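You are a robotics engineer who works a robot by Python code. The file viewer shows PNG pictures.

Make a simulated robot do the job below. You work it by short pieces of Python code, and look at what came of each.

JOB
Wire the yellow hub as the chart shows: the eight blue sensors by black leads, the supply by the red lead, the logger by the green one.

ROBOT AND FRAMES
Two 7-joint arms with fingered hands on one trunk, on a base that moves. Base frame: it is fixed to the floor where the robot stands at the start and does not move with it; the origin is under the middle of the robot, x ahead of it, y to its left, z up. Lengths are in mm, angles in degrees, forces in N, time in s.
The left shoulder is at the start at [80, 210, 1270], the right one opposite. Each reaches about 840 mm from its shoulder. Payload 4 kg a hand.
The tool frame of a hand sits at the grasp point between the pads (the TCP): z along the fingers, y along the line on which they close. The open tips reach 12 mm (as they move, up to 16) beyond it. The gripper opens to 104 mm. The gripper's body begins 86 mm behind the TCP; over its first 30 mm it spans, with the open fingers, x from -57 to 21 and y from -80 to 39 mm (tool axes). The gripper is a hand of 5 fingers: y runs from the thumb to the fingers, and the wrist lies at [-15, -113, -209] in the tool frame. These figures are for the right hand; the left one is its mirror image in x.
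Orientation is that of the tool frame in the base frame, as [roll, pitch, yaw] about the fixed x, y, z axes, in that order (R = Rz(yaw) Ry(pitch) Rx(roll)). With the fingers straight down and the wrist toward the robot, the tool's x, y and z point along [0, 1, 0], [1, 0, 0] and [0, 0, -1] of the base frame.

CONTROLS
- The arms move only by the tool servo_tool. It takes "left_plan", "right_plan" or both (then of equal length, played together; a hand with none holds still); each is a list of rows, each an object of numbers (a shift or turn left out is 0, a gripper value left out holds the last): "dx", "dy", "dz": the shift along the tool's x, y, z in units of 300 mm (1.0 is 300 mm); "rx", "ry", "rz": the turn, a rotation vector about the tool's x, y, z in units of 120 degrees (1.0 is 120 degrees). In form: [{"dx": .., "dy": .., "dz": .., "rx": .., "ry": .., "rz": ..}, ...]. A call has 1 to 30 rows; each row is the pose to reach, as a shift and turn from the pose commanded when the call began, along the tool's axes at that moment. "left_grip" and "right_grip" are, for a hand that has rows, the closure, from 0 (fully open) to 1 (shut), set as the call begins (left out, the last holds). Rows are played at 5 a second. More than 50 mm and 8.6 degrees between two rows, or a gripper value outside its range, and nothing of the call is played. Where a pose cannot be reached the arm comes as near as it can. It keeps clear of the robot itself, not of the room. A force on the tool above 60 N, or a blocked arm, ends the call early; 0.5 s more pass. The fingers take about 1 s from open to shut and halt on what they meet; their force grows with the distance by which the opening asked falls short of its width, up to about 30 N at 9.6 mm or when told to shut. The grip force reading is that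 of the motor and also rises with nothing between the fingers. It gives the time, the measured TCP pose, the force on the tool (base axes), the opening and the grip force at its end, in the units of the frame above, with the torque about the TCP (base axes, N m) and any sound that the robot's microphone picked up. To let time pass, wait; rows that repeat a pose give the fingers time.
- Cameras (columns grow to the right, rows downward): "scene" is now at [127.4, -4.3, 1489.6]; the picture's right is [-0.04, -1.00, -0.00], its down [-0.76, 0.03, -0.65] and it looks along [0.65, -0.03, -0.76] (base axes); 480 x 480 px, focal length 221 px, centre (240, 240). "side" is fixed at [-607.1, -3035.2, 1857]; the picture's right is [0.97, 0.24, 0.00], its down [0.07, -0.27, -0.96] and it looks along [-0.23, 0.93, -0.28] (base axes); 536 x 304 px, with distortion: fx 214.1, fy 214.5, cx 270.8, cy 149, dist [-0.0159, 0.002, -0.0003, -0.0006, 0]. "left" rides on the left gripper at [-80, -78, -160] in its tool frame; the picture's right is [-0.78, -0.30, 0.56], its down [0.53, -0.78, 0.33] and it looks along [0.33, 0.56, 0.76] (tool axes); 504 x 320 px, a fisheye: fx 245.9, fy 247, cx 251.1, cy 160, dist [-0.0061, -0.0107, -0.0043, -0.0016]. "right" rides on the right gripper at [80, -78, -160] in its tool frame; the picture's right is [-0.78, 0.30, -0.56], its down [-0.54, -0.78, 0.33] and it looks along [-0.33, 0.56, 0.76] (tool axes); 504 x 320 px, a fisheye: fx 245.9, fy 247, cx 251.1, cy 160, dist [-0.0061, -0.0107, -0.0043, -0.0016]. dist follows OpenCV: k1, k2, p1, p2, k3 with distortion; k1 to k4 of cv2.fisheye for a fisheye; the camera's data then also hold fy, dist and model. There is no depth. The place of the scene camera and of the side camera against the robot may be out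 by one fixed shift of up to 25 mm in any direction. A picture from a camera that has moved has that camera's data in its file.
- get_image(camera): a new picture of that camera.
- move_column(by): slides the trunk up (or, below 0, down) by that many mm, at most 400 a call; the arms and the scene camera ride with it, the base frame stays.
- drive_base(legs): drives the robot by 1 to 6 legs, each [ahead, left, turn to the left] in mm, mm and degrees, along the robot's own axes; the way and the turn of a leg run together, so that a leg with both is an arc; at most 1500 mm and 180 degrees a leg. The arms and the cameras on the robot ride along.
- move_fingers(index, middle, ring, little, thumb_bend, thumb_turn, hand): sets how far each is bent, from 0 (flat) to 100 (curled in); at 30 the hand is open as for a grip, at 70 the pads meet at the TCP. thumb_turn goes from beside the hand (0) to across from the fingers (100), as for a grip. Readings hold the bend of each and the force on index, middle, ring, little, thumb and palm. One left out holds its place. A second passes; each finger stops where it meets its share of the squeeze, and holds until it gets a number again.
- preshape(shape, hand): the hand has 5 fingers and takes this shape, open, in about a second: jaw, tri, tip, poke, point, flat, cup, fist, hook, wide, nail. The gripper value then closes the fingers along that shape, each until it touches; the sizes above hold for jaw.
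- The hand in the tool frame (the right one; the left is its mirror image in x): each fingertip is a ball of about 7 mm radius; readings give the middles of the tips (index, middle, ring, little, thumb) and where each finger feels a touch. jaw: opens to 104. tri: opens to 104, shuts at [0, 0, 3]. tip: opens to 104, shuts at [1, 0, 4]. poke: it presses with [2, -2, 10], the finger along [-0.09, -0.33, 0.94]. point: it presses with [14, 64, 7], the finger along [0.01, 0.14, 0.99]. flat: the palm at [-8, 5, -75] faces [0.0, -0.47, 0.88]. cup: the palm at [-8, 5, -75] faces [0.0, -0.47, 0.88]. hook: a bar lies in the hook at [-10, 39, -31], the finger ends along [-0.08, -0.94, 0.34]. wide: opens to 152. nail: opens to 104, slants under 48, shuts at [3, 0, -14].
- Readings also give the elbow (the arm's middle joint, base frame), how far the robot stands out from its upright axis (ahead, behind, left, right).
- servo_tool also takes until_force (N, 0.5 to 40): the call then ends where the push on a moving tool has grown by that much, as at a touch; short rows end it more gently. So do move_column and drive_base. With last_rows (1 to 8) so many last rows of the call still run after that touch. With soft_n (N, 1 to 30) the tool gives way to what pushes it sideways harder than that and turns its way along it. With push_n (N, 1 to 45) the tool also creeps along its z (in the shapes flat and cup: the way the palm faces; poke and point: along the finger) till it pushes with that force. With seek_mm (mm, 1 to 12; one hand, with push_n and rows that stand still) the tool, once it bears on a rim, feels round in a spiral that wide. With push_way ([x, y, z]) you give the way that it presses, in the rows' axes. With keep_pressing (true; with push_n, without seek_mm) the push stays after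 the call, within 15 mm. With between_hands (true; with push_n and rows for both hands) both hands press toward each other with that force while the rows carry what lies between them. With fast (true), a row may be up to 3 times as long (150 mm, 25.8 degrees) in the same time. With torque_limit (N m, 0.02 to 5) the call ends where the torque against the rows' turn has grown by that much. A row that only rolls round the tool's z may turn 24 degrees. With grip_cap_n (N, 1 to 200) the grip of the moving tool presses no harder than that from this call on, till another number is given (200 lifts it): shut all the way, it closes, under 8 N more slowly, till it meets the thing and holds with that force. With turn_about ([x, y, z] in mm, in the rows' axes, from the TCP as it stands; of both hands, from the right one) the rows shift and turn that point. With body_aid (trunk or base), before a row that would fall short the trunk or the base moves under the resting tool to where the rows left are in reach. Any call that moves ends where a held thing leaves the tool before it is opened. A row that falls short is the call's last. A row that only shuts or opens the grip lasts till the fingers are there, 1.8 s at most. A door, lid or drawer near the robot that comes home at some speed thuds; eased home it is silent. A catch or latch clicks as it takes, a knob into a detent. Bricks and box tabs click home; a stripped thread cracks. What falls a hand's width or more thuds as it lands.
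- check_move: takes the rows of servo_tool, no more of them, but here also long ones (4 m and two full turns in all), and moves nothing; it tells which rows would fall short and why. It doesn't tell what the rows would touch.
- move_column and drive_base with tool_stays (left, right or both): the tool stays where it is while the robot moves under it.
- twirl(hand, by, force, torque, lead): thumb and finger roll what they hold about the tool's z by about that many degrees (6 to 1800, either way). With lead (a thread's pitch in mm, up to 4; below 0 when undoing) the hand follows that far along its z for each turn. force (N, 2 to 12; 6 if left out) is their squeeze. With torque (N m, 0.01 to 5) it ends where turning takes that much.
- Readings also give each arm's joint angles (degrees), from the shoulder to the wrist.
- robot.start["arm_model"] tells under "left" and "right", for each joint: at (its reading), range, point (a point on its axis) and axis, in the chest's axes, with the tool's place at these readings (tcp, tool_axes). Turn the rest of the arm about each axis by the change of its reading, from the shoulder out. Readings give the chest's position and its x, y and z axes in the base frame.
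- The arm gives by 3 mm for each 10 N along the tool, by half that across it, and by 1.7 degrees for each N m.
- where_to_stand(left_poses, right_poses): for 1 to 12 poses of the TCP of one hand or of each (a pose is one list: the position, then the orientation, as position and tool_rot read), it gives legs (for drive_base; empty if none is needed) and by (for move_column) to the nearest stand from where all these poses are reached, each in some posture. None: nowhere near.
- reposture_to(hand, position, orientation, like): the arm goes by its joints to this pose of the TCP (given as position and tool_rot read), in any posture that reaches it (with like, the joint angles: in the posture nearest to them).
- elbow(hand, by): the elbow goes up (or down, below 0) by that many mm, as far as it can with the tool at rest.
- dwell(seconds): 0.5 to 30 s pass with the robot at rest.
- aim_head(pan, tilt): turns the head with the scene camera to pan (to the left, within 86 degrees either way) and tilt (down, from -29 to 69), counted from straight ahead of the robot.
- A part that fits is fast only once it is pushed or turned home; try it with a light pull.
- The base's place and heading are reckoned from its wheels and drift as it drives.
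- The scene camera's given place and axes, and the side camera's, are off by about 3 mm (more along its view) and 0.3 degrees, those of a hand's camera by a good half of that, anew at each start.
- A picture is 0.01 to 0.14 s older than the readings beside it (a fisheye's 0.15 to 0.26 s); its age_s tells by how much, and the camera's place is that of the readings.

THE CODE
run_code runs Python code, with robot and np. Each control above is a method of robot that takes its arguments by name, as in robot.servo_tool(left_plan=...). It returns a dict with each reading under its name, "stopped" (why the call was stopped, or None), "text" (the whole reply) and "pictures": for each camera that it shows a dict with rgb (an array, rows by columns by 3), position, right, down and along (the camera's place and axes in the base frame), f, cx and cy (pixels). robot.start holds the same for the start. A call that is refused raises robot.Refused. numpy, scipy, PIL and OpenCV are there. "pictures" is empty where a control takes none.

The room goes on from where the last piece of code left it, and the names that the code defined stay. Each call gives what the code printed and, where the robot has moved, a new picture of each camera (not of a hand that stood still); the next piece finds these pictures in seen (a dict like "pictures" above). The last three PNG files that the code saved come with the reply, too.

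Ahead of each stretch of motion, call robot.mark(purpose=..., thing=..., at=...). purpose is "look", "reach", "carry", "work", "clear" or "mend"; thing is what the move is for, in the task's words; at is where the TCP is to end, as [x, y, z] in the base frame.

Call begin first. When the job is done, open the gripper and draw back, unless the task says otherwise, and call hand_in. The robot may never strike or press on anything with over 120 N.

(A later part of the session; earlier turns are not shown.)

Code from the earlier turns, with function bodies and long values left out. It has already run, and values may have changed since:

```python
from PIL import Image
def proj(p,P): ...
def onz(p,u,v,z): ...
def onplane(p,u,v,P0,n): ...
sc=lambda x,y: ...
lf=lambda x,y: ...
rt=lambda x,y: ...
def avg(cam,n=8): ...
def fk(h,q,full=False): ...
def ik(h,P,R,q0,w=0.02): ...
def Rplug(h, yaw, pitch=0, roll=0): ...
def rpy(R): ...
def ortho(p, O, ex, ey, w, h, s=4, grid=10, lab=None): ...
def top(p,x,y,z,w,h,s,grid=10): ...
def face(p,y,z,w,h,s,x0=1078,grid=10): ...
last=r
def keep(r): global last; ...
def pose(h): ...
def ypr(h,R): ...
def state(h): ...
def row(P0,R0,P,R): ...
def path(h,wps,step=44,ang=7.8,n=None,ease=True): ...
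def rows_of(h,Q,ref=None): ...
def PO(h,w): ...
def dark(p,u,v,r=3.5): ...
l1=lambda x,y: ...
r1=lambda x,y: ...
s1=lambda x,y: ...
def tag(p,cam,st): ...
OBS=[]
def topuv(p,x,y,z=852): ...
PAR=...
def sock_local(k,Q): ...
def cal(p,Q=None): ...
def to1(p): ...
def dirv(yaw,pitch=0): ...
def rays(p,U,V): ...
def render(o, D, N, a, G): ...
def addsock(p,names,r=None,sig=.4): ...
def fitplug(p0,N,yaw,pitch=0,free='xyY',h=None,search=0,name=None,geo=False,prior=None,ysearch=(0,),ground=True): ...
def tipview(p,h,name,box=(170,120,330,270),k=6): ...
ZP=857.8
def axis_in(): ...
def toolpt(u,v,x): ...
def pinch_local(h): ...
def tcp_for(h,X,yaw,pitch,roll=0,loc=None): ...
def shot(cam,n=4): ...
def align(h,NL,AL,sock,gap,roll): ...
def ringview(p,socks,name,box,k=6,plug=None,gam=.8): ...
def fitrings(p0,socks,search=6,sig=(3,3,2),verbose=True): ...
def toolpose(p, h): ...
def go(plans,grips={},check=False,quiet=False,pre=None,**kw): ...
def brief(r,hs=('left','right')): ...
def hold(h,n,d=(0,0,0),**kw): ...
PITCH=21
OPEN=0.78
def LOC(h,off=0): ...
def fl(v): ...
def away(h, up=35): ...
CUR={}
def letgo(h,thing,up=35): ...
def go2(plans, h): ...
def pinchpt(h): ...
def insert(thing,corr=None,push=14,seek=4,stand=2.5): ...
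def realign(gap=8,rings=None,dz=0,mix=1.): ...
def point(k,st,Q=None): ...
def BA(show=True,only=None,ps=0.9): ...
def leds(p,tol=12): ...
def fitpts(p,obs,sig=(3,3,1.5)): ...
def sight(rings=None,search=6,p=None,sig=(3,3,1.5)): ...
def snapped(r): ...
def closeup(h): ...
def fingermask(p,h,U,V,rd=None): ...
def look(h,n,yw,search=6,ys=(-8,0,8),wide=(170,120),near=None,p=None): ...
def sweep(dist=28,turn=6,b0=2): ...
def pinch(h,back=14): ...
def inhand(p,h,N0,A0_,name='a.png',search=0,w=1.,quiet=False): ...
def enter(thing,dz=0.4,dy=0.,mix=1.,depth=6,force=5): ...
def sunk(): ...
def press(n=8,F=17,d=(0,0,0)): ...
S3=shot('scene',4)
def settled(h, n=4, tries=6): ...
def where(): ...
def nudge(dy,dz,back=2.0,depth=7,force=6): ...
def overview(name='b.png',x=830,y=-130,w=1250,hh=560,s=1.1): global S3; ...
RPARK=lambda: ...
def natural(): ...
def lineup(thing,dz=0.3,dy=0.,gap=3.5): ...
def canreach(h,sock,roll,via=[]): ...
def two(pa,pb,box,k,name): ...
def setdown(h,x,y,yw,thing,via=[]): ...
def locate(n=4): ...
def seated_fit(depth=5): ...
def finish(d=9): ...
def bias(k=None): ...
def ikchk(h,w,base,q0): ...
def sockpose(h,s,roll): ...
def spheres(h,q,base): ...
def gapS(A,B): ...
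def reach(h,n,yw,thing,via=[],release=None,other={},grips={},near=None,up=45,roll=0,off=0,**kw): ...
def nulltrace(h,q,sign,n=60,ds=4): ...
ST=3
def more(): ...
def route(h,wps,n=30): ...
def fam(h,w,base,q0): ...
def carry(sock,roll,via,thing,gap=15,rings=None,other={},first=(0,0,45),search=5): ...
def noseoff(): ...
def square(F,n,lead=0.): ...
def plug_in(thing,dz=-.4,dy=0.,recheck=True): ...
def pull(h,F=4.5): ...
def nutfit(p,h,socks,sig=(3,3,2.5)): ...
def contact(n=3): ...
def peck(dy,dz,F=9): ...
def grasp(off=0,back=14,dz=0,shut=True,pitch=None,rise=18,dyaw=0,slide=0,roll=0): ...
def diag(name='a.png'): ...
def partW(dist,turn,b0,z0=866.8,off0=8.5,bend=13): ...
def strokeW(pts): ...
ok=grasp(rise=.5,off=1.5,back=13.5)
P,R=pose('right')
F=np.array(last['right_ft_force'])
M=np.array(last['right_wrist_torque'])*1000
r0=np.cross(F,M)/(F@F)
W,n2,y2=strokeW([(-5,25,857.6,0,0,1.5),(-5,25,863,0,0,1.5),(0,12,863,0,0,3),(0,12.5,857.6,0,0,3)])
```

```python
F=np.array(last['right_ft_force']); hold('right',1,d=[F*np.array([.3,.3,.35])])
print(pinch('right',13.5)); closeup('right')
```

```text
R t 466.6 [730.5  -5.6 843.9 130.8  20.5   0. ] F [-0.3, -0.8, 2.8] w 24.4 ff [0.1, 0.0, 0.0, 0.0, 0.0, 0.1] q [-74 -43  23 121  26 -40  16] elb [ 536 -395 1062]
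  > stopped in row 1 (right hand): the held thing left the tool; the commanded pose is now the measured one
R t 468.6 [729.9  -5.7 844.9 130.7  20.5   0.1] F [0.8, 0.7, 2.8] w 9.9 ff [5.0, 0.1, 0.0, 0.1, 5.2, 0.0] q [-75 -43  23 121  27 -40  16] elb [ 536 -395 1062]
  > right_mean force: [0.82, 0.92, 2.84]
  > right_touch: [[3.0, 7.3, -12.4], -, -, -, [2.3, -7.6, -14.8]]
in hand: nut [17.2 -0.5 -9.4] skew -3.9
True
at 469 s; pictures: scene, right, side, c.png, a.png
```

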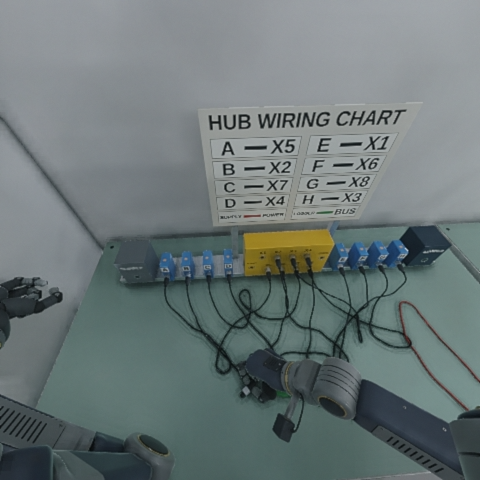

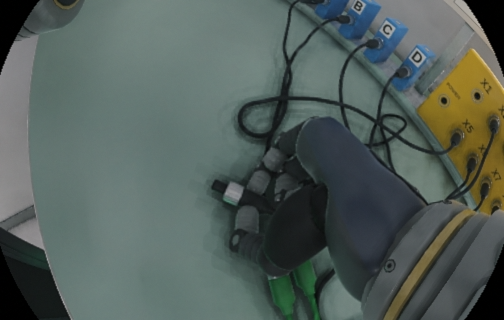

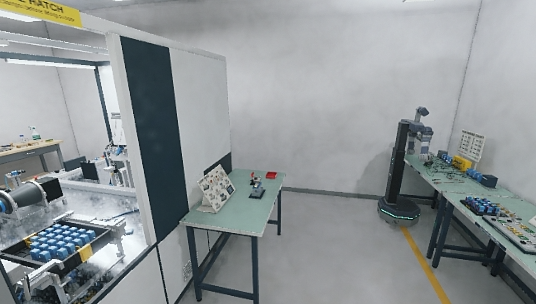

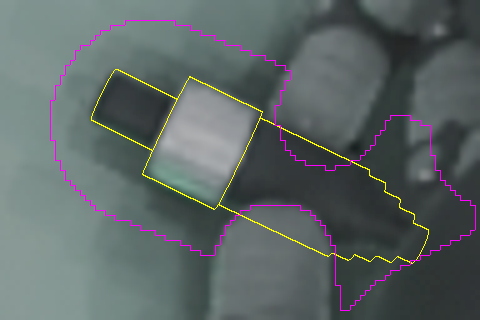

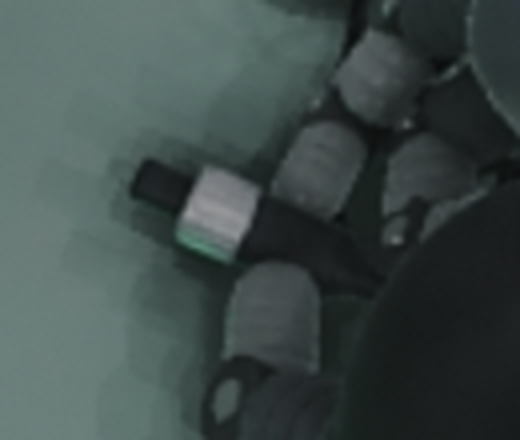

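```python
print(carry('X1',-17,[(778,15,945,98,25,0),(865,-10,985,55,25,-8)],'black lead for sensor E, to hub socket X1',rings=['X1','POWER'],first=(0,0,45)))
overview(x=800,y=-150,w=700,hh=420,s=1.8)
```

```text
R t 474.6 [983.3 -63.1 951.    4.7  19.5 -17.1] F [-1.1, 0.7, 0.6] w 7.1 ff [26.8, 0.1, 0.0, 0.1, 26.4, 0.1] q [ -72   32   42   80  -80 -103  103] elb [ 632  -45 1008]
  > right_touch: [[2.6, 7.1, -11.6], -, -, -, [2.9, -8.6, -13.1]]
camera shift [ 0.6  4.7 -0.2] {'X1': 0.32, 'POWER': 0.65}
nut [996.6 -53.8 964.8] yaw 4.3 pitch -1.3 | tool nut [16.9 -0.4 -9.7] tip [32.  -0.4 -3.9] lean 21.1 skew -0.0
tip - socket (along,left,up) [-13.8   5.4  -1.9]
None
at 475 s; pictures: scene, right, side, a.png, b.png
```

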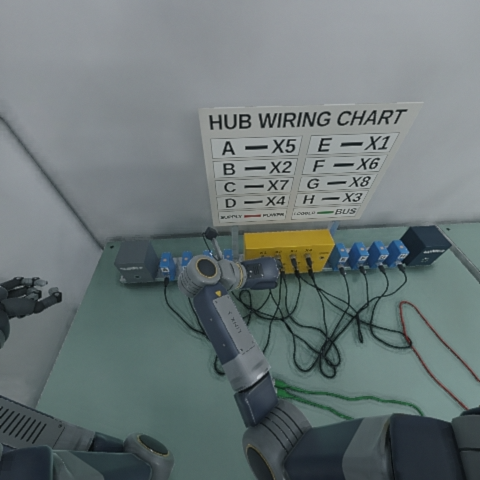

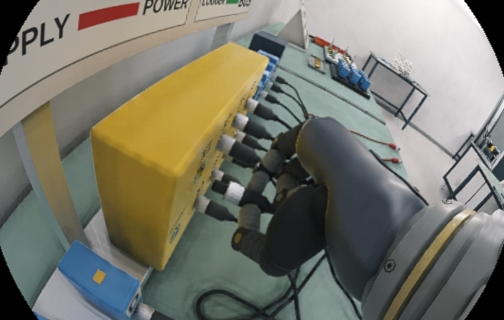

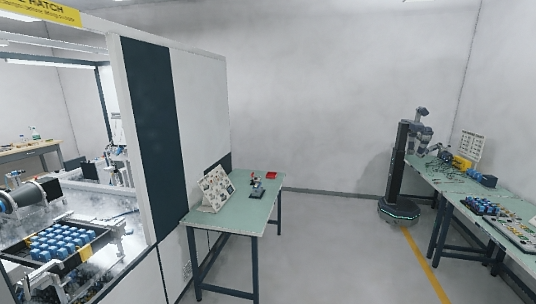

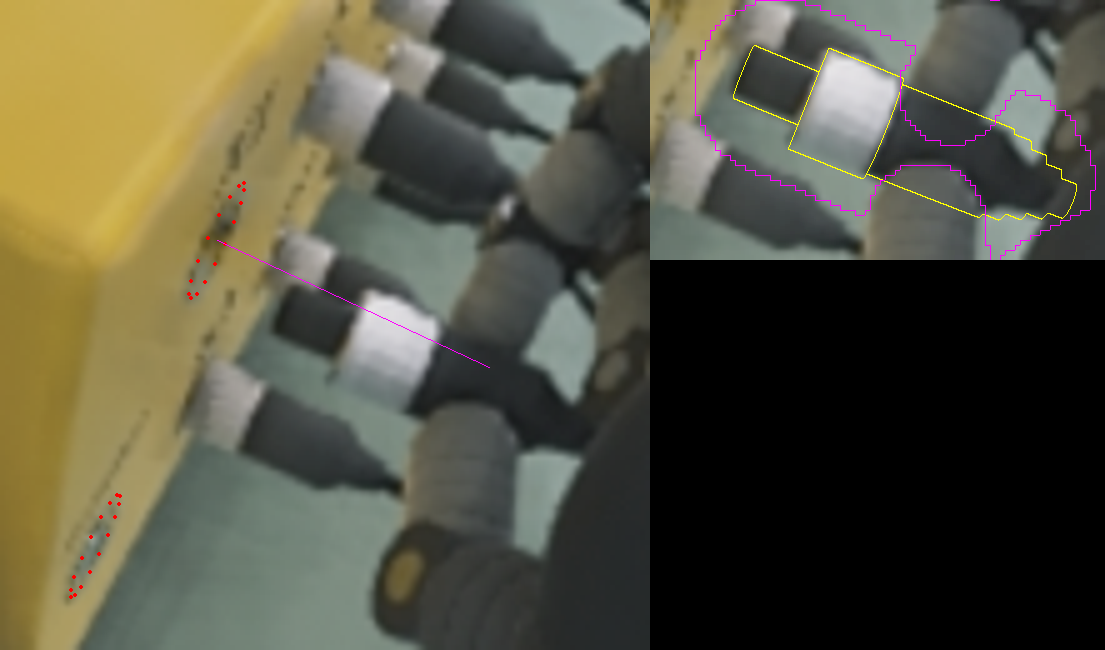

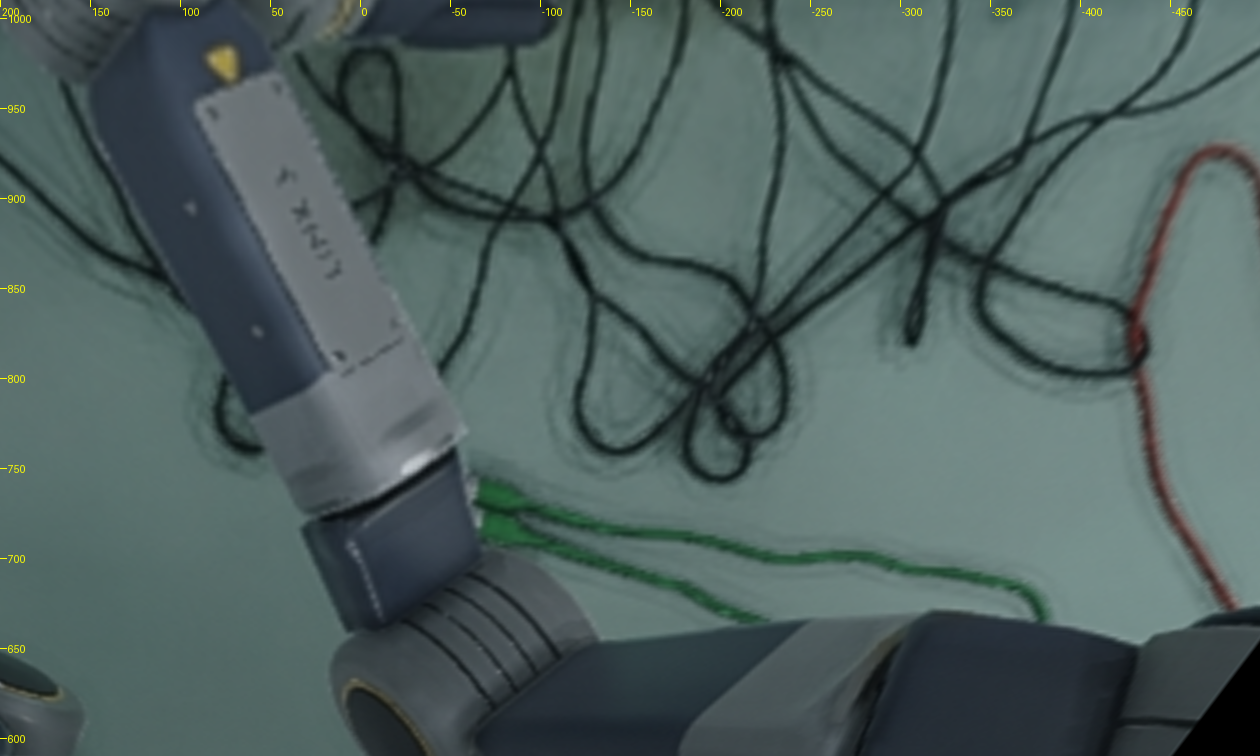

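```python
p=CUR['raw']; q1=nutfit(p,'right',['X2','X3','X4','X5','D']); o=leds(p); print(o)
if o: fitpts(p,o)
pS=shot('scene',6); fitpts(pS,leds(pS)); print(last['robot x, y, heading'],last['chest position'])
for nm,qq in(('a.png',q1),('c.png',CUR['pic'])):
    uv=proj(cal(qq),point('X1',ST)); ringview(qq,['X1','POWER','X2','X5','X3'],nm,(int(uv[0]-50),int(uv[1]-60),int(uv[0]+60),int(uv[1]+80)),k=6)
```

```text
X2 [-1.3  1.3  0. ]; X3 [-1.6 -1.8  0. ]; X4 [-1.8 -1.6  0. ]; X5 [-0.9 -3.1  0. ]; D [-0.9 -6.   0. ]; shift [0.6 6.1 3.2] res [ 1.3 -2.  -0.5  0.2 -0.7  0.4  0.4 -0.3 -0.1  0.4]
[('lD', np.float64(98.7783696867714), np.float64(276.32281022246366))]
camera shift [ 0.5  2.7 -0. ] ['lD'] rms px 0.01
camera shift [ 0.5 -0.1 -0.2] ['lA', 'lB', 'lE', 'lH'] rms px 0.04
[517.0, 26.5, 0.3] [519.7, 24.2, 1269.7]
at 475 s; pictures: a.png, c.png
```

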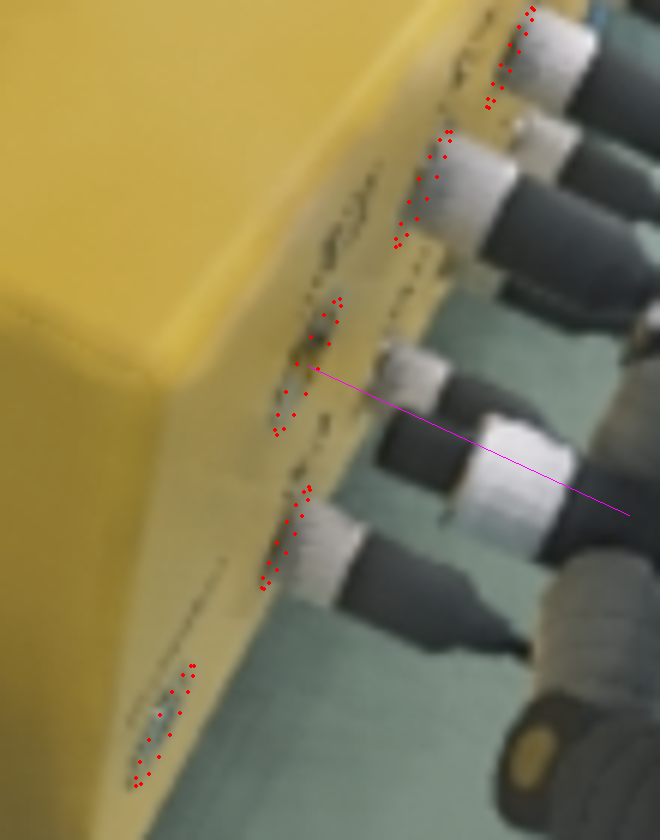

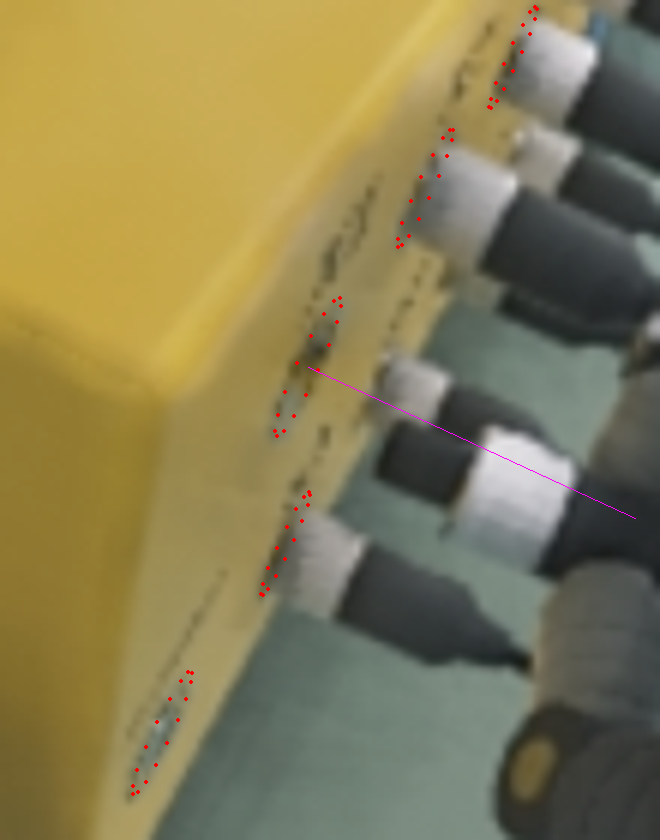

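```python
def useshift(d):
    h,sock=CUR['h'],CUR['sock']; p=CUR['raw']; q=dict(p); q['position']=p['position']+np.array(d); q['dshift']=np.array(d)
    P,R=toolpose(q,h); ax=axis_in(); ey=np.cross([0,0,1],ax); e=P+R@(CUR['NL2']+16.2*CUR['AL2'])-point(sock,ST); CUR.update(pic=q,err=np.array([e@ax,e@ey,e[2]])); print(CUR['err'])
def plug_in(thing,dz=-.4,dy=0.,recheck=True):
    h=CUR['h']; ax=axis_in(); ey=np.cross([0,0,1],ax); lineup(thing,dz=dz,dy=dy,gap=5); e=noseoff(); print('by the arm',e)
    c=np.clip(-e[1],-2,2)*ey+np.array([0,0,np.clip(-e[2],-2,2)])
    if recheck:
        q,e=locate(); print('after line-up',e); c2=np.clip(-(e[1]-dy),-2,2)*ey+np.array([0,0,np.clip(-(e[2]-dz),-2,2)]); CUR['home']=CUR['home']+(c2-c)*.6; c=c+(c2-c)*.6
    th=-pose(h)[1][:,1]; th-=(th@ax)*ax
    hold(h,9,d=c+th*.4,push_n=9,way=ax); d=sunk(); CUR['pull']=0
    if d>4.4:
        s=square(20,8,.9)
        if not s and noseoff()[0]>8.5: s=square(24,7)
    closeup(h); return CUR['pull']>1.5
useshift((.6,3.2,-.5)); print(bias(1.4)); print(plug_in('black lead into hub socket X1',recheck=False,**bias(1.4)))
```

```text
[-13.8   3.9  -2.2]
{'dy': 0.9546583548761637, 'dz': 1.0032415730915984}
R t 475.4 [992.2 -65.1 952.6   2.1  20.9 -17.3] F [-0.8, -0.5, -0.2] w 7.1 ff [27.0, 0.0, 0.1, 0.0, 26.5, 0.1] q [ -70   34   41   78  -82 -103  106] elb [ 641  -34 1013]
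  > right_touch: [[2.6, 6.8, -12.4], -, -, -, [3.3, -8.3, -12.9]]
by the arm [-5.1 -0.4 -1. ]
R t 477.4 [1002.2  -64.1  955.2    1.7   21.   -17.2] F [-6.0, 0.3, -1.6] w 7.0 ff [28.2, 0.0, 0.0, 0.0, 27.2, 0.1] q [ -68   36   41   76  -82 -102  106] elb [ 648  -30 1020]
  > right_mean force: [-3.61, 0.27, -0.95]
  > right_touch: [[3.0, 6.1, -12.5], -, -, -, [3.5, -7.8, -12.5]]
nose at (depth,left,up) [5.  0.1 1.7]
R t 479.2 [1005.2  -64.   955.7    1.4   21.1  -17.1] F [-18.0, -2.2, -0.7] w 7.3 ff [29.9, 0.2, 0.0, 0.1, 28.4, 0.0] q [ -67   37   41   74  -82 -101  106] elb [ 652  -28 1020]
  > right_mean force: [-15.88, -1.88, -0.01]
  > right_touch: [[0.9, 7.0, -11.6], -, -, -, [1.0, -6.8, -13.0]]
nose at (depth,left,up) [ 8.  -0.   2.2]
False
at 479 s; pictures: scene, right, left, side, a.png
```

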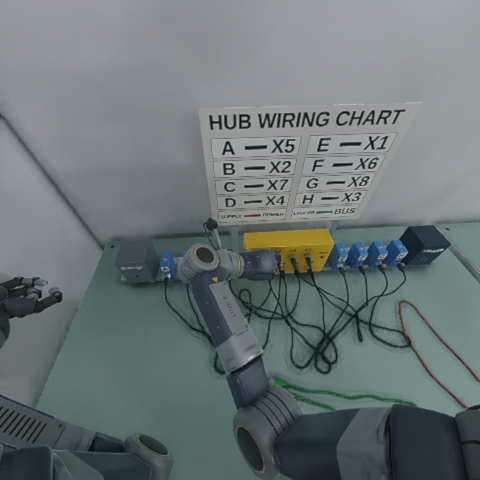

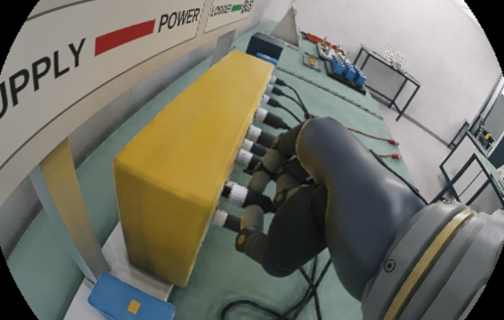

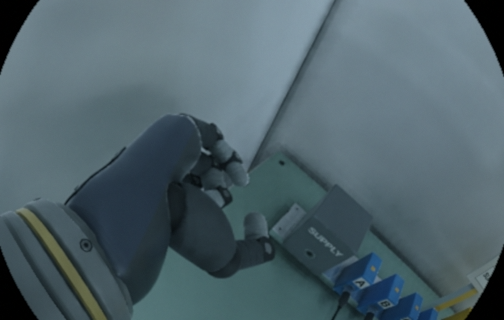

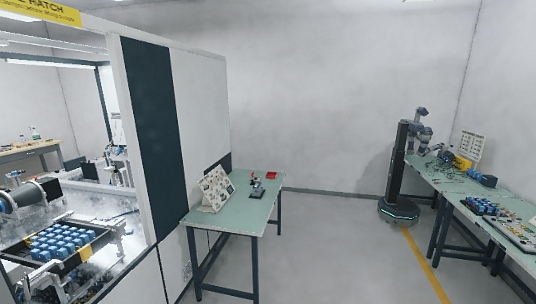

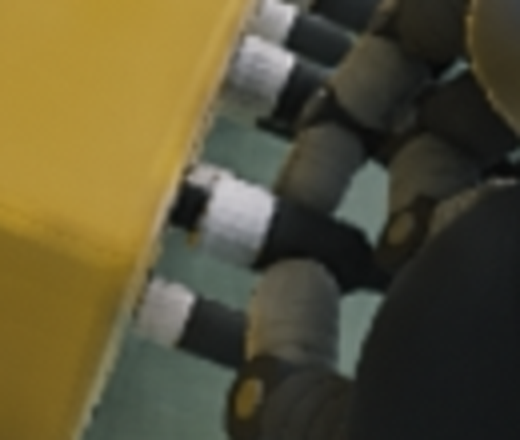

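```python
s=press(8,19,d=[(0,0,-.8),(0,.2,-1.6),(0,.3,-2.2)])
closeup('right'); print(s,CUR['pull'])
```

```text
R t 481.0 [1005.4  -64.   955.2    1.3   21.1  -17.1] F [-18.9, -3.3, 2.2] w 7.3 ff [30.4, 0.0, 0.0, 0.1, 28.2, 0.1] q [ -67   37   41   74  -82 -101  107] elb [ 652  -28 1020]
  > right_mean force: [-18.89, -2.48, 1.9]
  > right_touch: [[2.4, 7.1, -11.4], -, -, -, [1.3, -7.0, -14.4]]
nose at (depth,left,up) [ 8.2 -0.1  1.7]
False 0
at 481 s; pictures: scene, side, a.png
```

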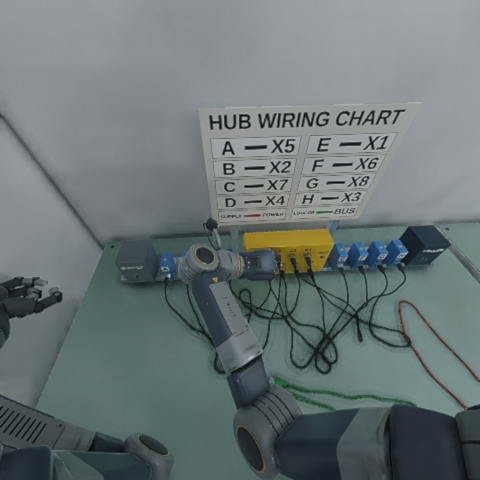

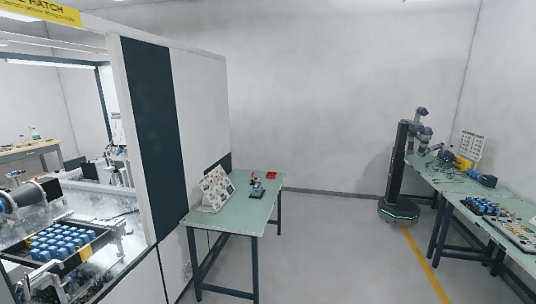

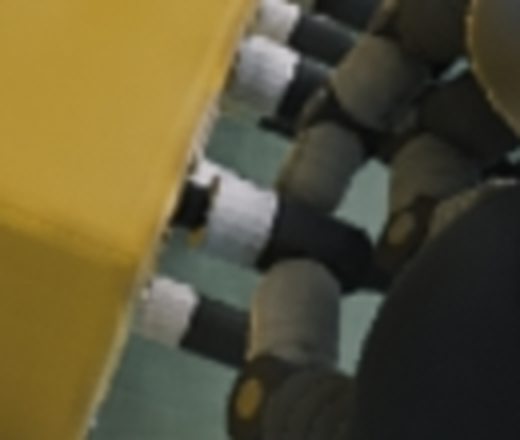

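```python
p=shot('right',8); o=leds(p); q=fitpts(p,o) if o else None; q1=nutfit(p,'right',['X2','X3','X5','X6'])
q=q if q is not None else q1
uv=proj(cal(q),point('X1',ST)); ringview(q,['X1','X2','X5'],'a.png',(int(uv[0]-30),int(uv[1]-55),int(uv[0]+70),int(uv[1]+55)),k=9)
P,R=pose('right'); F=np.array(last['right_ft_force']); M=np.array(last['right_wrist_torque'])*1000; r0=np.cross(F,M)/(F@F); X=P+q['dshift']+r0; S=point('X1',ST); X=X+F*((S[0]+2-X[0])/F[0]); print('force line at the socket',X-S,M)
```

```text
camera shift [1.1 0.9 0. ] ['lD'] rms px 0.00
X2 [-0.9  2.7  0. ]; X3 [-0.9  2.7  0. ]; X5 [-0.8 -1.2  0. ]; X6 [ 3.8 -5.4  0. ]; shift [0.6 4.3 4.7] res [ 0.1 -1.1 -0.2 -0.1 -0.3  0.1  2.3  4.8]
force line at the socket [ 2.  -2.4  0.3] [  10. -270.  -10.]
at 481 s; pictures: a.png
```

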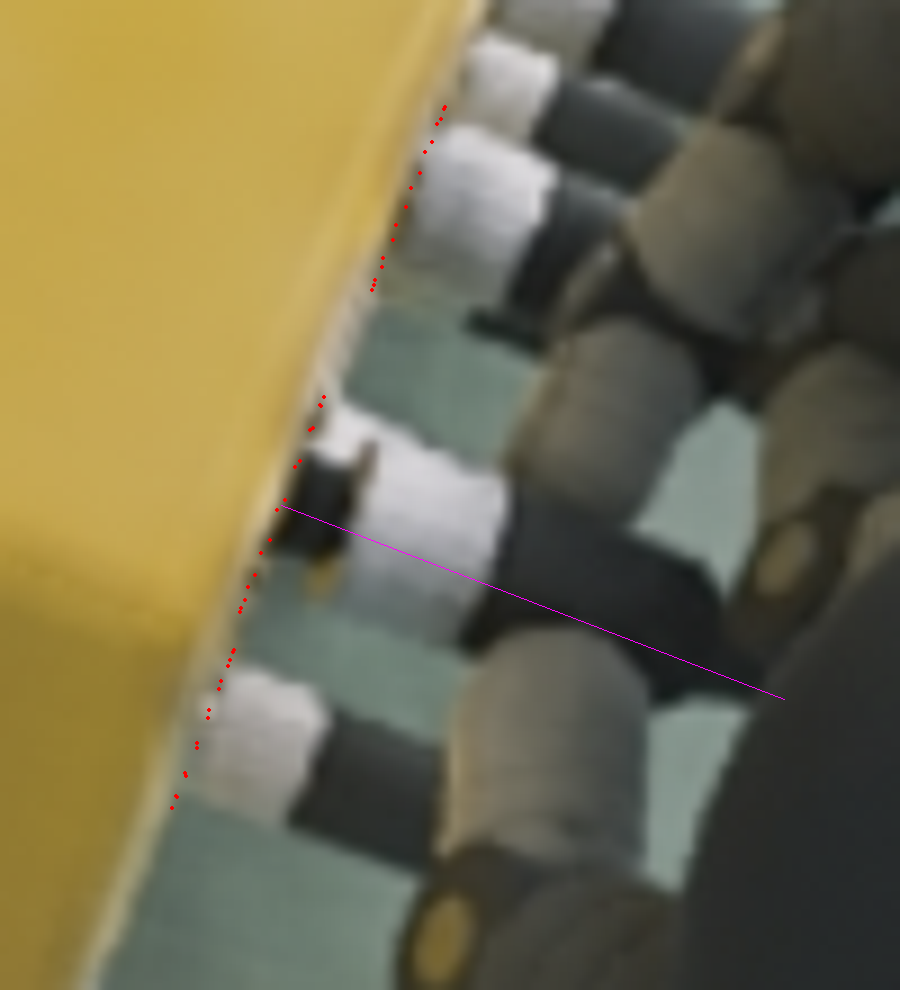

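```python
s=press(5,10,d=[(0,0,0),(0,.3,-.3)])
if not s: s=press(9,25.5,d=[(0,.2,0),(0,.5,0)])
closeup('right'); print(s,CUR['pull'])
```

```text
R t 482.2 [1005.2  -64.8  952.7    1.4   21.3  -17.1] F [-11.4, -2.7, 2.5] w 7.3 ff [31.1, 0.0, 0.0, 0.1, 27.8, 0.0] q [ -67   36   41   74  -82 -101  107] elb [ 650  -28 1020]
  > right_mean force: [-12.17, -2.57, 3.04]
  > right_touch: [[3.1, 6.6, -12.9], -, -, -, [0.6, -7.1, -13.5]]
nose at (depth,left,up) [ 7.9 -0.9 -0.7]
R t 484.2 [1007.   -63.7  953.4    1.1   21.3  -17.2] F [-22.1, -3.6, 1.8] w 7.7 ff [32.8, 0.0, 0.0, 0.0, 29.0, 0.0] q [ -66   37   41   73  -82 -101  107] elb [ 655  -28 1019]
  > right_mean force: [-22.14, -3.47, 1.88]
  > right_touch: [[1.4, 7.3, -11.8], -, -, -, [-0.3, -7.2, -13.4]]
nose at (depth,left,up) [9.8 0.1 0. ]
False 0
at 484 s; pictures: scene, side, a.png
```

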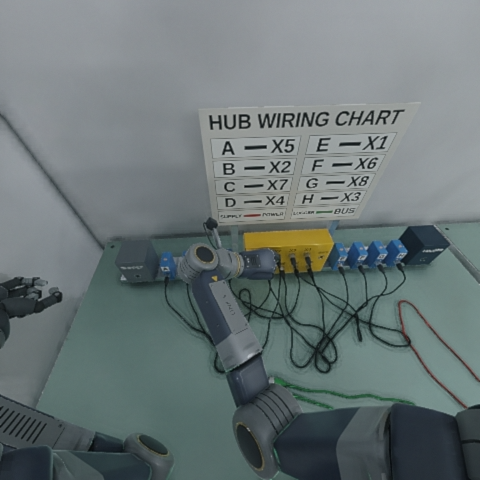

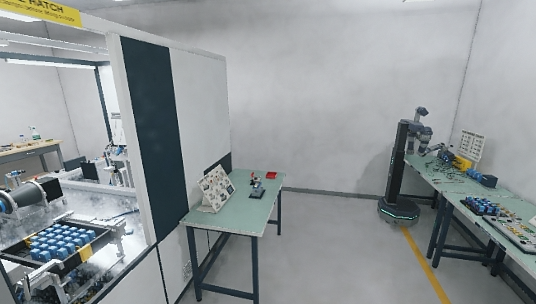

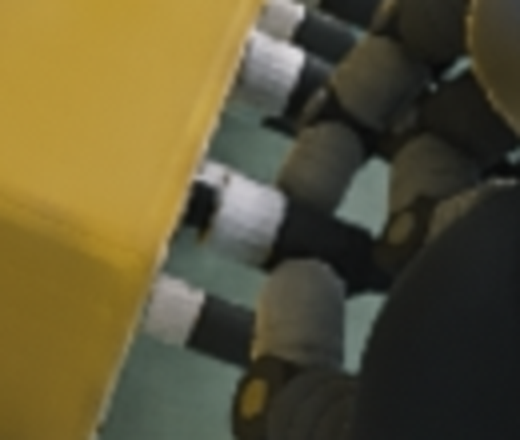

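```python
s=press(4,9,d=[(0,-.6,.8),(0,-1.3,1.8)])
if not s: s=press(9,25,d=[(0,0,.3),(0,0,.8)])
closeup('right'); print(s,CUR['pull'])
```

```text
R t 485.4 [1006.1  -64.4  953.3    1.4   21.2  -17. ] F [-11.8, -0.9, 1.7] w 7.4 ff [31.7, 0.0, 0.1, 0.0, 30.8, 0.0] q [ -67   36   41   74  -82 -101  107] elb [ 649  -29 1020]
  > right_mean force: [-13.53, -1.27, 0.23]
  > right_touch: [[2.8, 6.7, -12.2], -, -, -, [0.9, -6.5, -14.1]]
nose at (depth,left,up) [ 8.8 -0.5 -0.1]
R t 487.4 [1008.8  -64.3  955.2    1.3   21.2  -17.2] F [-24.4, -1.6, -0.9] w 7.3 ff [30.6, 0.1, 0.1, 0.1, 30.5, 0.0] q [ -66   37   40   73  -82 -101  107] elb [ 657  -24 1021]
  > right_mean force: [-21.87, -1.85, -0.98]
  > right_touch: [[1.8, 6.6, -12.3], -, -, -, [-0.3, -7.6, -13.2]]
nose at (depth,left,up) [11.6 -0.5  1.8]
False 0
at 487 s; pictures: scene, side, a.png
```

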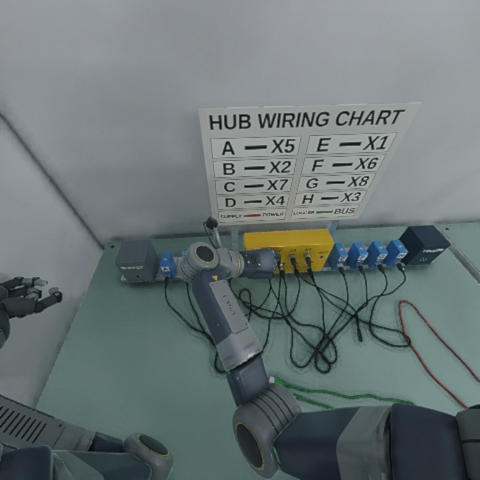

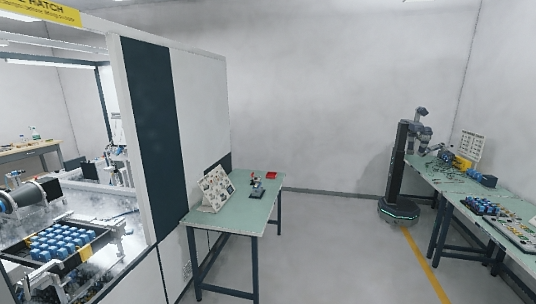

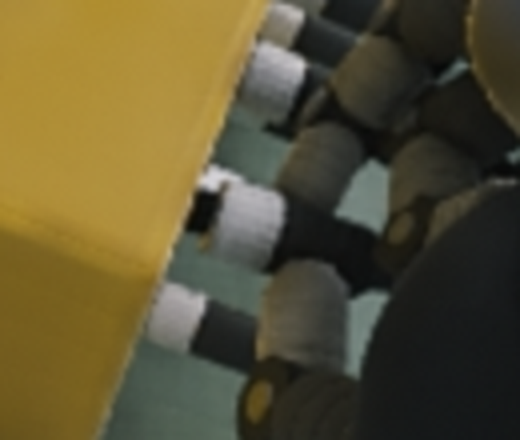

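```python
s=press(7,18,d=[(0,1,.6),(0,2,1.2),(0,3,1.8)])
closeup('right'); print(s,CUR['pull'])
```

```text
R t 489.2 [1010.9  -63.1  955.8    1.3   21.   -17.1] F [-13.9, -4.8, -0.3] w 7.1 ff [29.9, 0.0, 0.0, 0.1, 28.5, 0.0] q [ -66   38   40   73  -83 -101  107] elb [ 660  -25 1023]
  > right_mean force: [-14.21, -4.24, -1.51]
  > right_touch: [[2.9, 6.7, -12.1], -, -, -, [-0.2, -6.5, -13.7]]
  > heard: snap
nose at (depth,left,up) [13.8  0.6  2.3]
R t 490.3 [1009.   -62.3  954.8    1.8   21.   -17.2] F [5.7, -2.2, -1.8] w 6.8 ff [27.7, 0.1, 0.0, 0.0, 26.4, 0.1] q [ -67   36   40   75  -82 -102  106] elb [ 652  -27 1020]
  > right_mean force: [6.46, -1.34, -1.04]
  > right_touch: [[3.8, 7.5, -12.9], -, -, -, [3.2, -7.4, -14.2]]
pull 6.4 N, gave 1.9 mm of 12.2
True 6.414733818844893
at 490 s; pictures: scene, left, side, a.png
```

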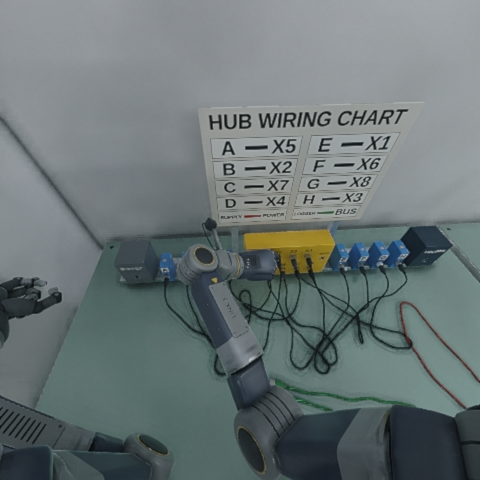

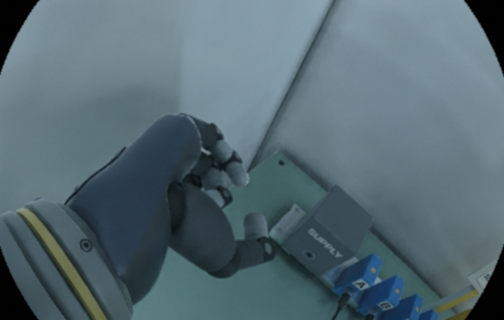

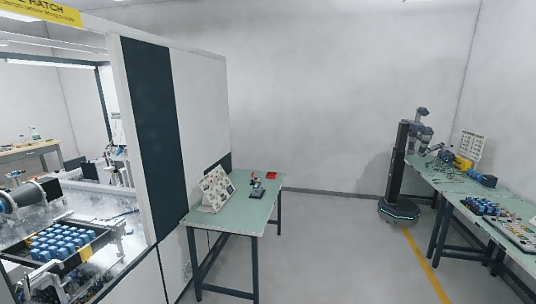

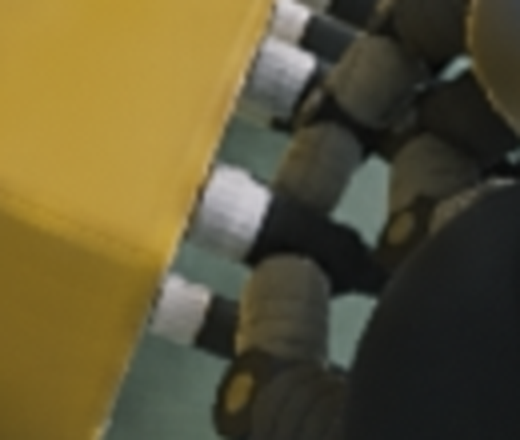

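```python
bx,by=last['robot x, y, heading'][:2]; print(onz(robot.start['pictures']['scene'],860/2.5,805/2.5,0))
plans={'right':[away('right'),(910,-160,1020,25,21,-8),(860,-390,1055,62,14,0),RPARK()]}
if go(plans,check=True,step=20,ang=4):
    robot.mark(purpose='clear',thing='black lead in hub socket X1',at=fl(RPARK()[:3]))
    r=go(plans,{'right':OPEN},pre=('right',[axis_in()*2.5]*2))
    if not r['stopped']:
        robot.mark(purpose='reach',thing='red lead',at=[620,-594,858])
        r=keep(robot.drive_base(legs=[[-57,-346,0]])); brief(r); print(last['robot x, y, heading'],last['stands out'])
        ST=4; PAR['s4']=PAR['s3'].copy()
        overview(x=800,y=-250,w=1000,hh=520,s=1.3)
```

```text
[ 652.2 -728.4    0. ]
R t 495.2 [ 779.7 -463.5 1059.    79.9   10.2    0. ] F [0.2, 0.4, -0.4] w 22.4 ff [0.0, 0.1, 0.1, 0.0, 0.1, 0.0] q [  25   90   92  110  -62 -115 -115] elb [ 878 -291 1272]
L t 498.0 [ 846.    65.7 1059.1  -29.8   55.     0.2] F [-0.3, -0.2, -0.1] w 23.0 ff [0.0, 0.1, 0.0, 0.1, 0.1, 0.1] q [-70   7 133 131  41 -82  26] elb [ 549 -153  973]
R t 498.0 [ 724.5 -803.5 1058.9   79.8   10.2    0. ] F [0.5, -0.2, 1.0] w 22.4 ff [0.0, 0.0, 0.0, 0.0, 0.1, 0.1] q [  25   90   92  110  -62 -115 -115] elb [ 827 -632 1272]
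[466.9, -315.2, 0.3] [427.0, 270.0, 457.0, 570.0]
at 498 s; pictures: scene, right, left, side, b.png
```

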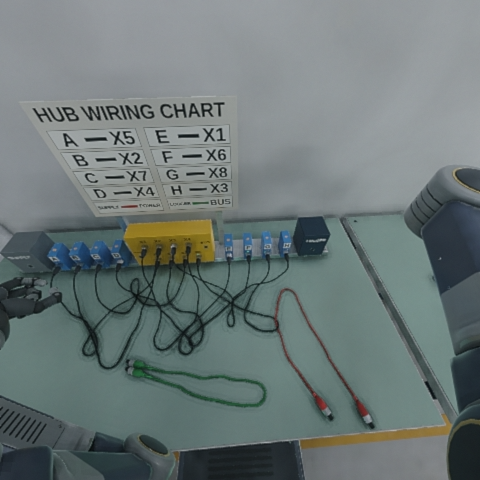

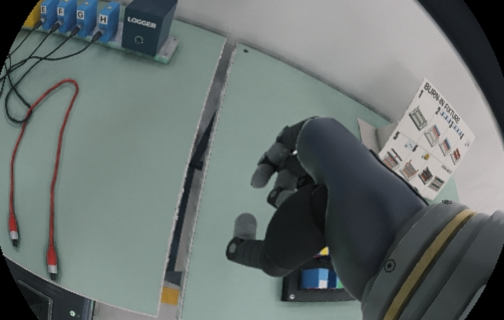

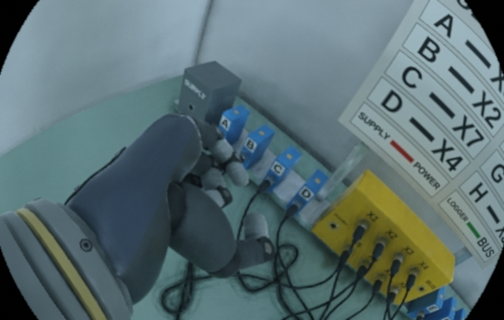

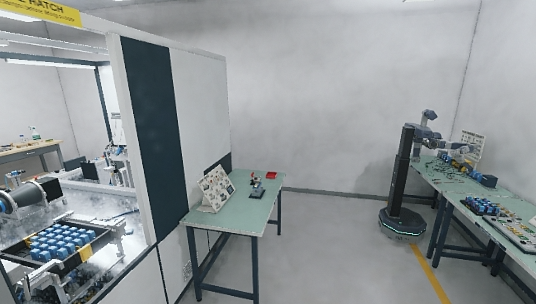

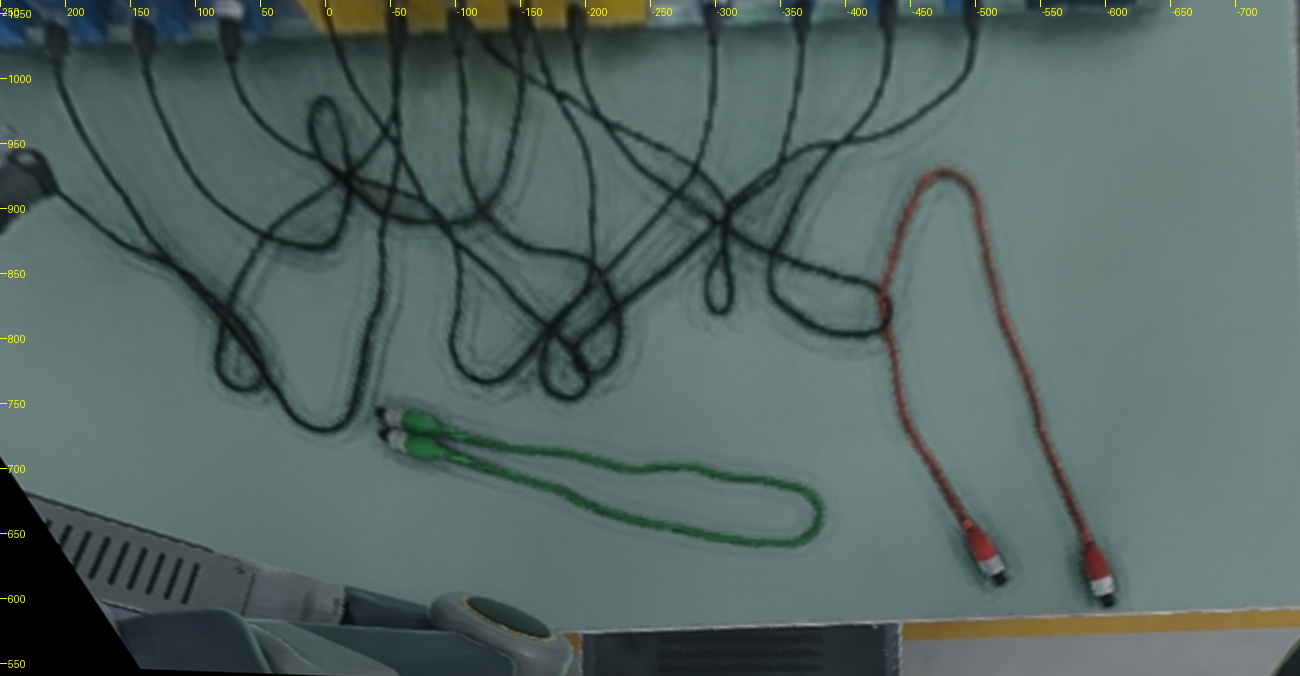

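```python
pS=S3; pR=shot('right',8); pL=shot('left',6)
for p in (pS,pR,pL):
    o=leds(p); print([x[0] for x in o])
    for x in o: OBS.append((p,x[0],x[1],x[2],.4))
BA(only=['s4'],show=False); print(PAR['s4'])
r1_=fitplug(pS,(622,-513,ZP),-152,search=6); r2_=fitplug(pS,(608,-597,ZP),-165,search=6); print(r1_,r2_)
pS8=shot('scene',12); a=top(cal(pS8),820,-420,853,110,110,6,10); b=top(cal(pR),820,-420,853,110,110,6,10); W_=Image.new('RGB',(1320,660)); W_.paste(a,(0,0)); W_.paste(b,(660,0)); W_.point(lambda v:255*(v/255)**.7).save('a.png')
pts=np.array([(600,-600),(645,-585),(735,-548),(820,-520),(905,-500),(926,-475),(915,-455),(870,-435),(825,-428),(740,-443),(660,-492),(613,-520)]); print(np.linalg.norm(np.diff(pts,axis=0),axis=1).sum())
```

```text
['lA', 'lB', 'lD', 'lE']
['lH']
['lA', 'lB', 'lC', 'lD']
[1.5 2.7 0.5]
(array([ 625.2, -513.2,  857.8]), -149.65010067289862, 0.0) (array([ 609.9, -598.3,  857.8]), -161.4078370669094, 0.0)
706.6531182809289
at 498 s; pictures: a.png
```

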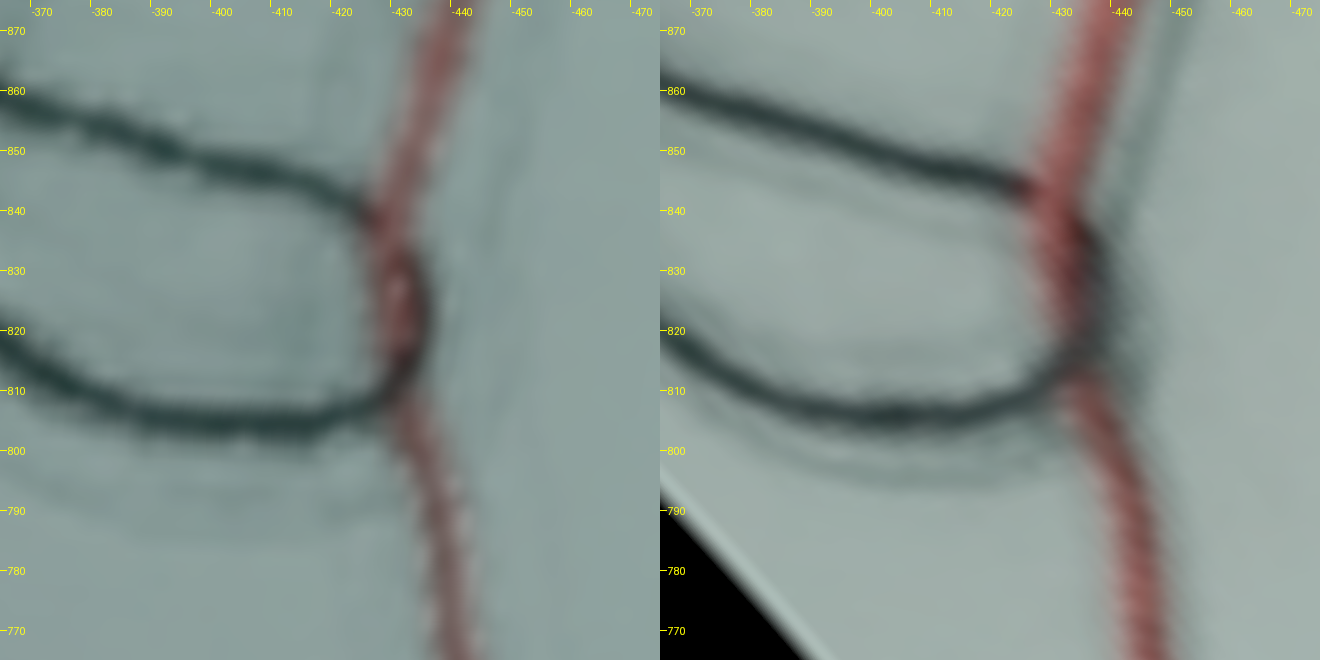

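```python
n,yw=r2_[0],r2_[1]; hov=tcp_for('left',n-20*dirv(yw)+(0,0,45),yw,PITCH,loc=LOC('left')); low=tcp_for('left',n-14*dirv(yw),yw,PITCH,loc=LOC('left'))
viaR=[(830,-230,1030,-85,38,0),(700,-500,970,-143,24,0)]
UP=[low+(8,3,55,0,0,0),(760,-490,1030,-145,32,0),(825,-420,1300,-125,62,0),(830,-410,1630,-110,85,0)]
wS=sockpose('left','SUP',8)
DN=[(790,-120,1635,-88,85,0),(715,120,1610,-62,85,0),(720,190,1490,-50,78,0),(770,370,1270,-22,52,0),(880,355,1010,-4,28,5),wS-(75,0,-8,0,0,0),wS]
print(route('left',viaR+[hov,low])); print(route('left',viaR+[hov,low]+UP)); 
try: print(route('left',viaR+[hov,low]+UP+DN))
except Exception as e: print(e)
B4=last['robot x, y, heading'][:2]; q=np.array([-40,30,60,90,-30,-90,-30.])
for w in [low]+UP+DN:
    q,e,d=ikchk('left',np.array(w,float),B4,q); print(np.round(w),q,e,d)
```

```text
every row is in reach
every row is in reach
left hand would fall short: row 19, 20, 21, 22, 23, 24, 25, 26 (row 19: the arm would meet the robot's body; short by 69.0 mm and 5.0 degrees; another posture of the arm reaches the last pose; with body_aid the robot looks for a place from which the rows are in reach)
[ 621. -595.  844. -161.   21.    0.] [-101   24   43   77   12  -62  -11] 0.0 444
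[ 629. -592.  899. -161.   21.    0.] [-100   27   42   84    9  -72   -9] 0.0 417
[ 760 -490 1030 -145   32    0] [ -79   36   50  103   14 -102   -9] 0.0 342
[ 825 -420 1300 -125   62    0] [ -28   58   12  105   54 -112   51] 0.0 332
[ 830 -410 1630 -110   85    0] [ -28  107   12   76   41 -104   81] 0.0 446
[ 790 -120 1635  -88   85    0] [  35  111   17   80   83 -112   97] 0.0 432
[ 715  120 1610  -62   85    0] [  83  105   16   61  100 -112   77] 0.0 495
[ 720  190 1490  -50   78    0] [  90   87    9   73   96 -112   64] 0.0 457
[ 770  370 1270  -22   52    0] [ 95  68 -13  75  64 -93  35] 0.0 450
[ 880  355 1010   -4   28    5] [ 82  39 -36  86  12 -69  53] 0.0 412
[932. 322. 898.   6.  22.   8.] [ 68  34 -43  71 -15 -63  81] 0.0 464
[1007.  322.  890.    6.   22.    8.] [ 55  45 -41  52 -14 -60  90] 0.0 520
at 498 s; pictures: scene, side
```

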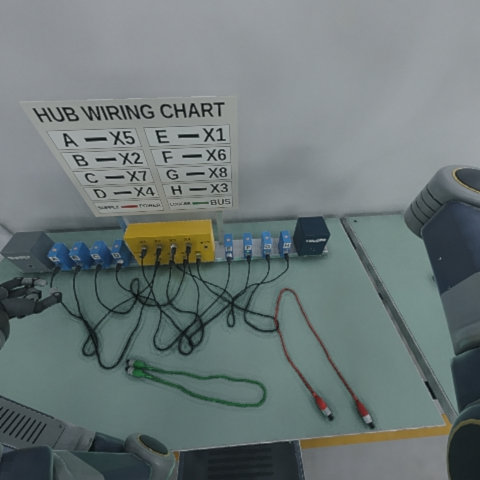

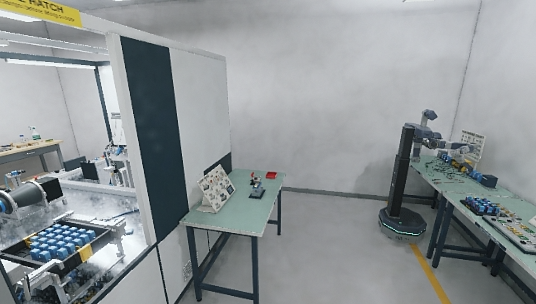

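```python
def route2(h,wps):
    W=[np.array(w,float) for w in wps]; Q=[]
    Qf=path(h,W,step=20,ang=4); idx=np.unique(np.linspace(0,len(Qf)-1,30).round().astype(int))
    t=robot.check_move(**{h+'_plan':rows_of(h,Qf[idx])})['text'].split('\n')[0]
    if t.startswith('every'): return 'ok'
    k=int(t.split('row ')[1].split(',')[0].split(' ')[0]); return 'fails at %s %s'%(np.round(Qf[idx[k-1]]).astype(int),t.split('(')[1][:80])
for pt in(85,105,120):
  for ya,yb,yc in((-110,-88,-62),(-110,-100,-85),(-90,-60,-35),(-70,-35,-15)):
    UP=[low+(8,3,55,0,0,0),(760,-490,1030,-145,32,0),(830,-420,1300,(ya-135)/2,pt*.7,0),(850,-410,1630,ya,pt,0)]
    DN=[(830,-120,1635,yb,pt,0),(730,120,1610,yc,pt,0),(735,190,1490,yc*.8,pt*.9,0),(780,370,1270,yc*.35,pt*.6,0),(880,355,1010,-4,28,5),wS-(75,0,-8,0,0,0),wS]
    print(pt,ya,yb,yc,route2('left',viaR+[hov,low]+UP+DN))
```

```text
85 -110 -88 -62 fails at [ 831 -132 1635  -89   85    0] row 19: the arm would meet the robot's body; short by 23.0 mm and 2.0 degrees; a
85 -110 -100 -85 fails at [ 830 -119 1635 -100   85    0] row 19: the arm would meet the robot's body; short by 19.0 mm and 1.0 degrees; a
85 -90 -60 -35 fails at [ 840 -234 1634  -70   85    0] row 18: the arm would meet the robot's body; short by 29.0 mm and 3.0 degrees; a
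85 -70 -35 -15 fails at [ 848 -358 1633  -59   85    0] row 17: the arm would meet the robot's body; short by 36.0 mm and 10.0 degrees; 
105 -110 -88 -62 ok
105 -110 -100 -85 ok
105 -90 -60 -35 fails at [ 794  -23 1631  -50  105    0] row 20: the arm would meet the robot's body; short by 30.0 mm and 3.0 degrees; a
105 -70 -35 -15 fails at [ 848 -357 1633  -59  105    0] row 17: the arm would meet the robot's body; short by 11.0 mm and 3.0 degrees; a
120 -110 -88 -62 ok
120 -110 -100 -85 ok
120 -90 -60 -35 ok
120 -70 -35 -15 fails at [ 834 -156 1635  -38  120    0] row 19: the arm would meet the robot's body; short by 62.0 mm and 6.0 degrees; a
at 498 s; pictures: scene, side
```

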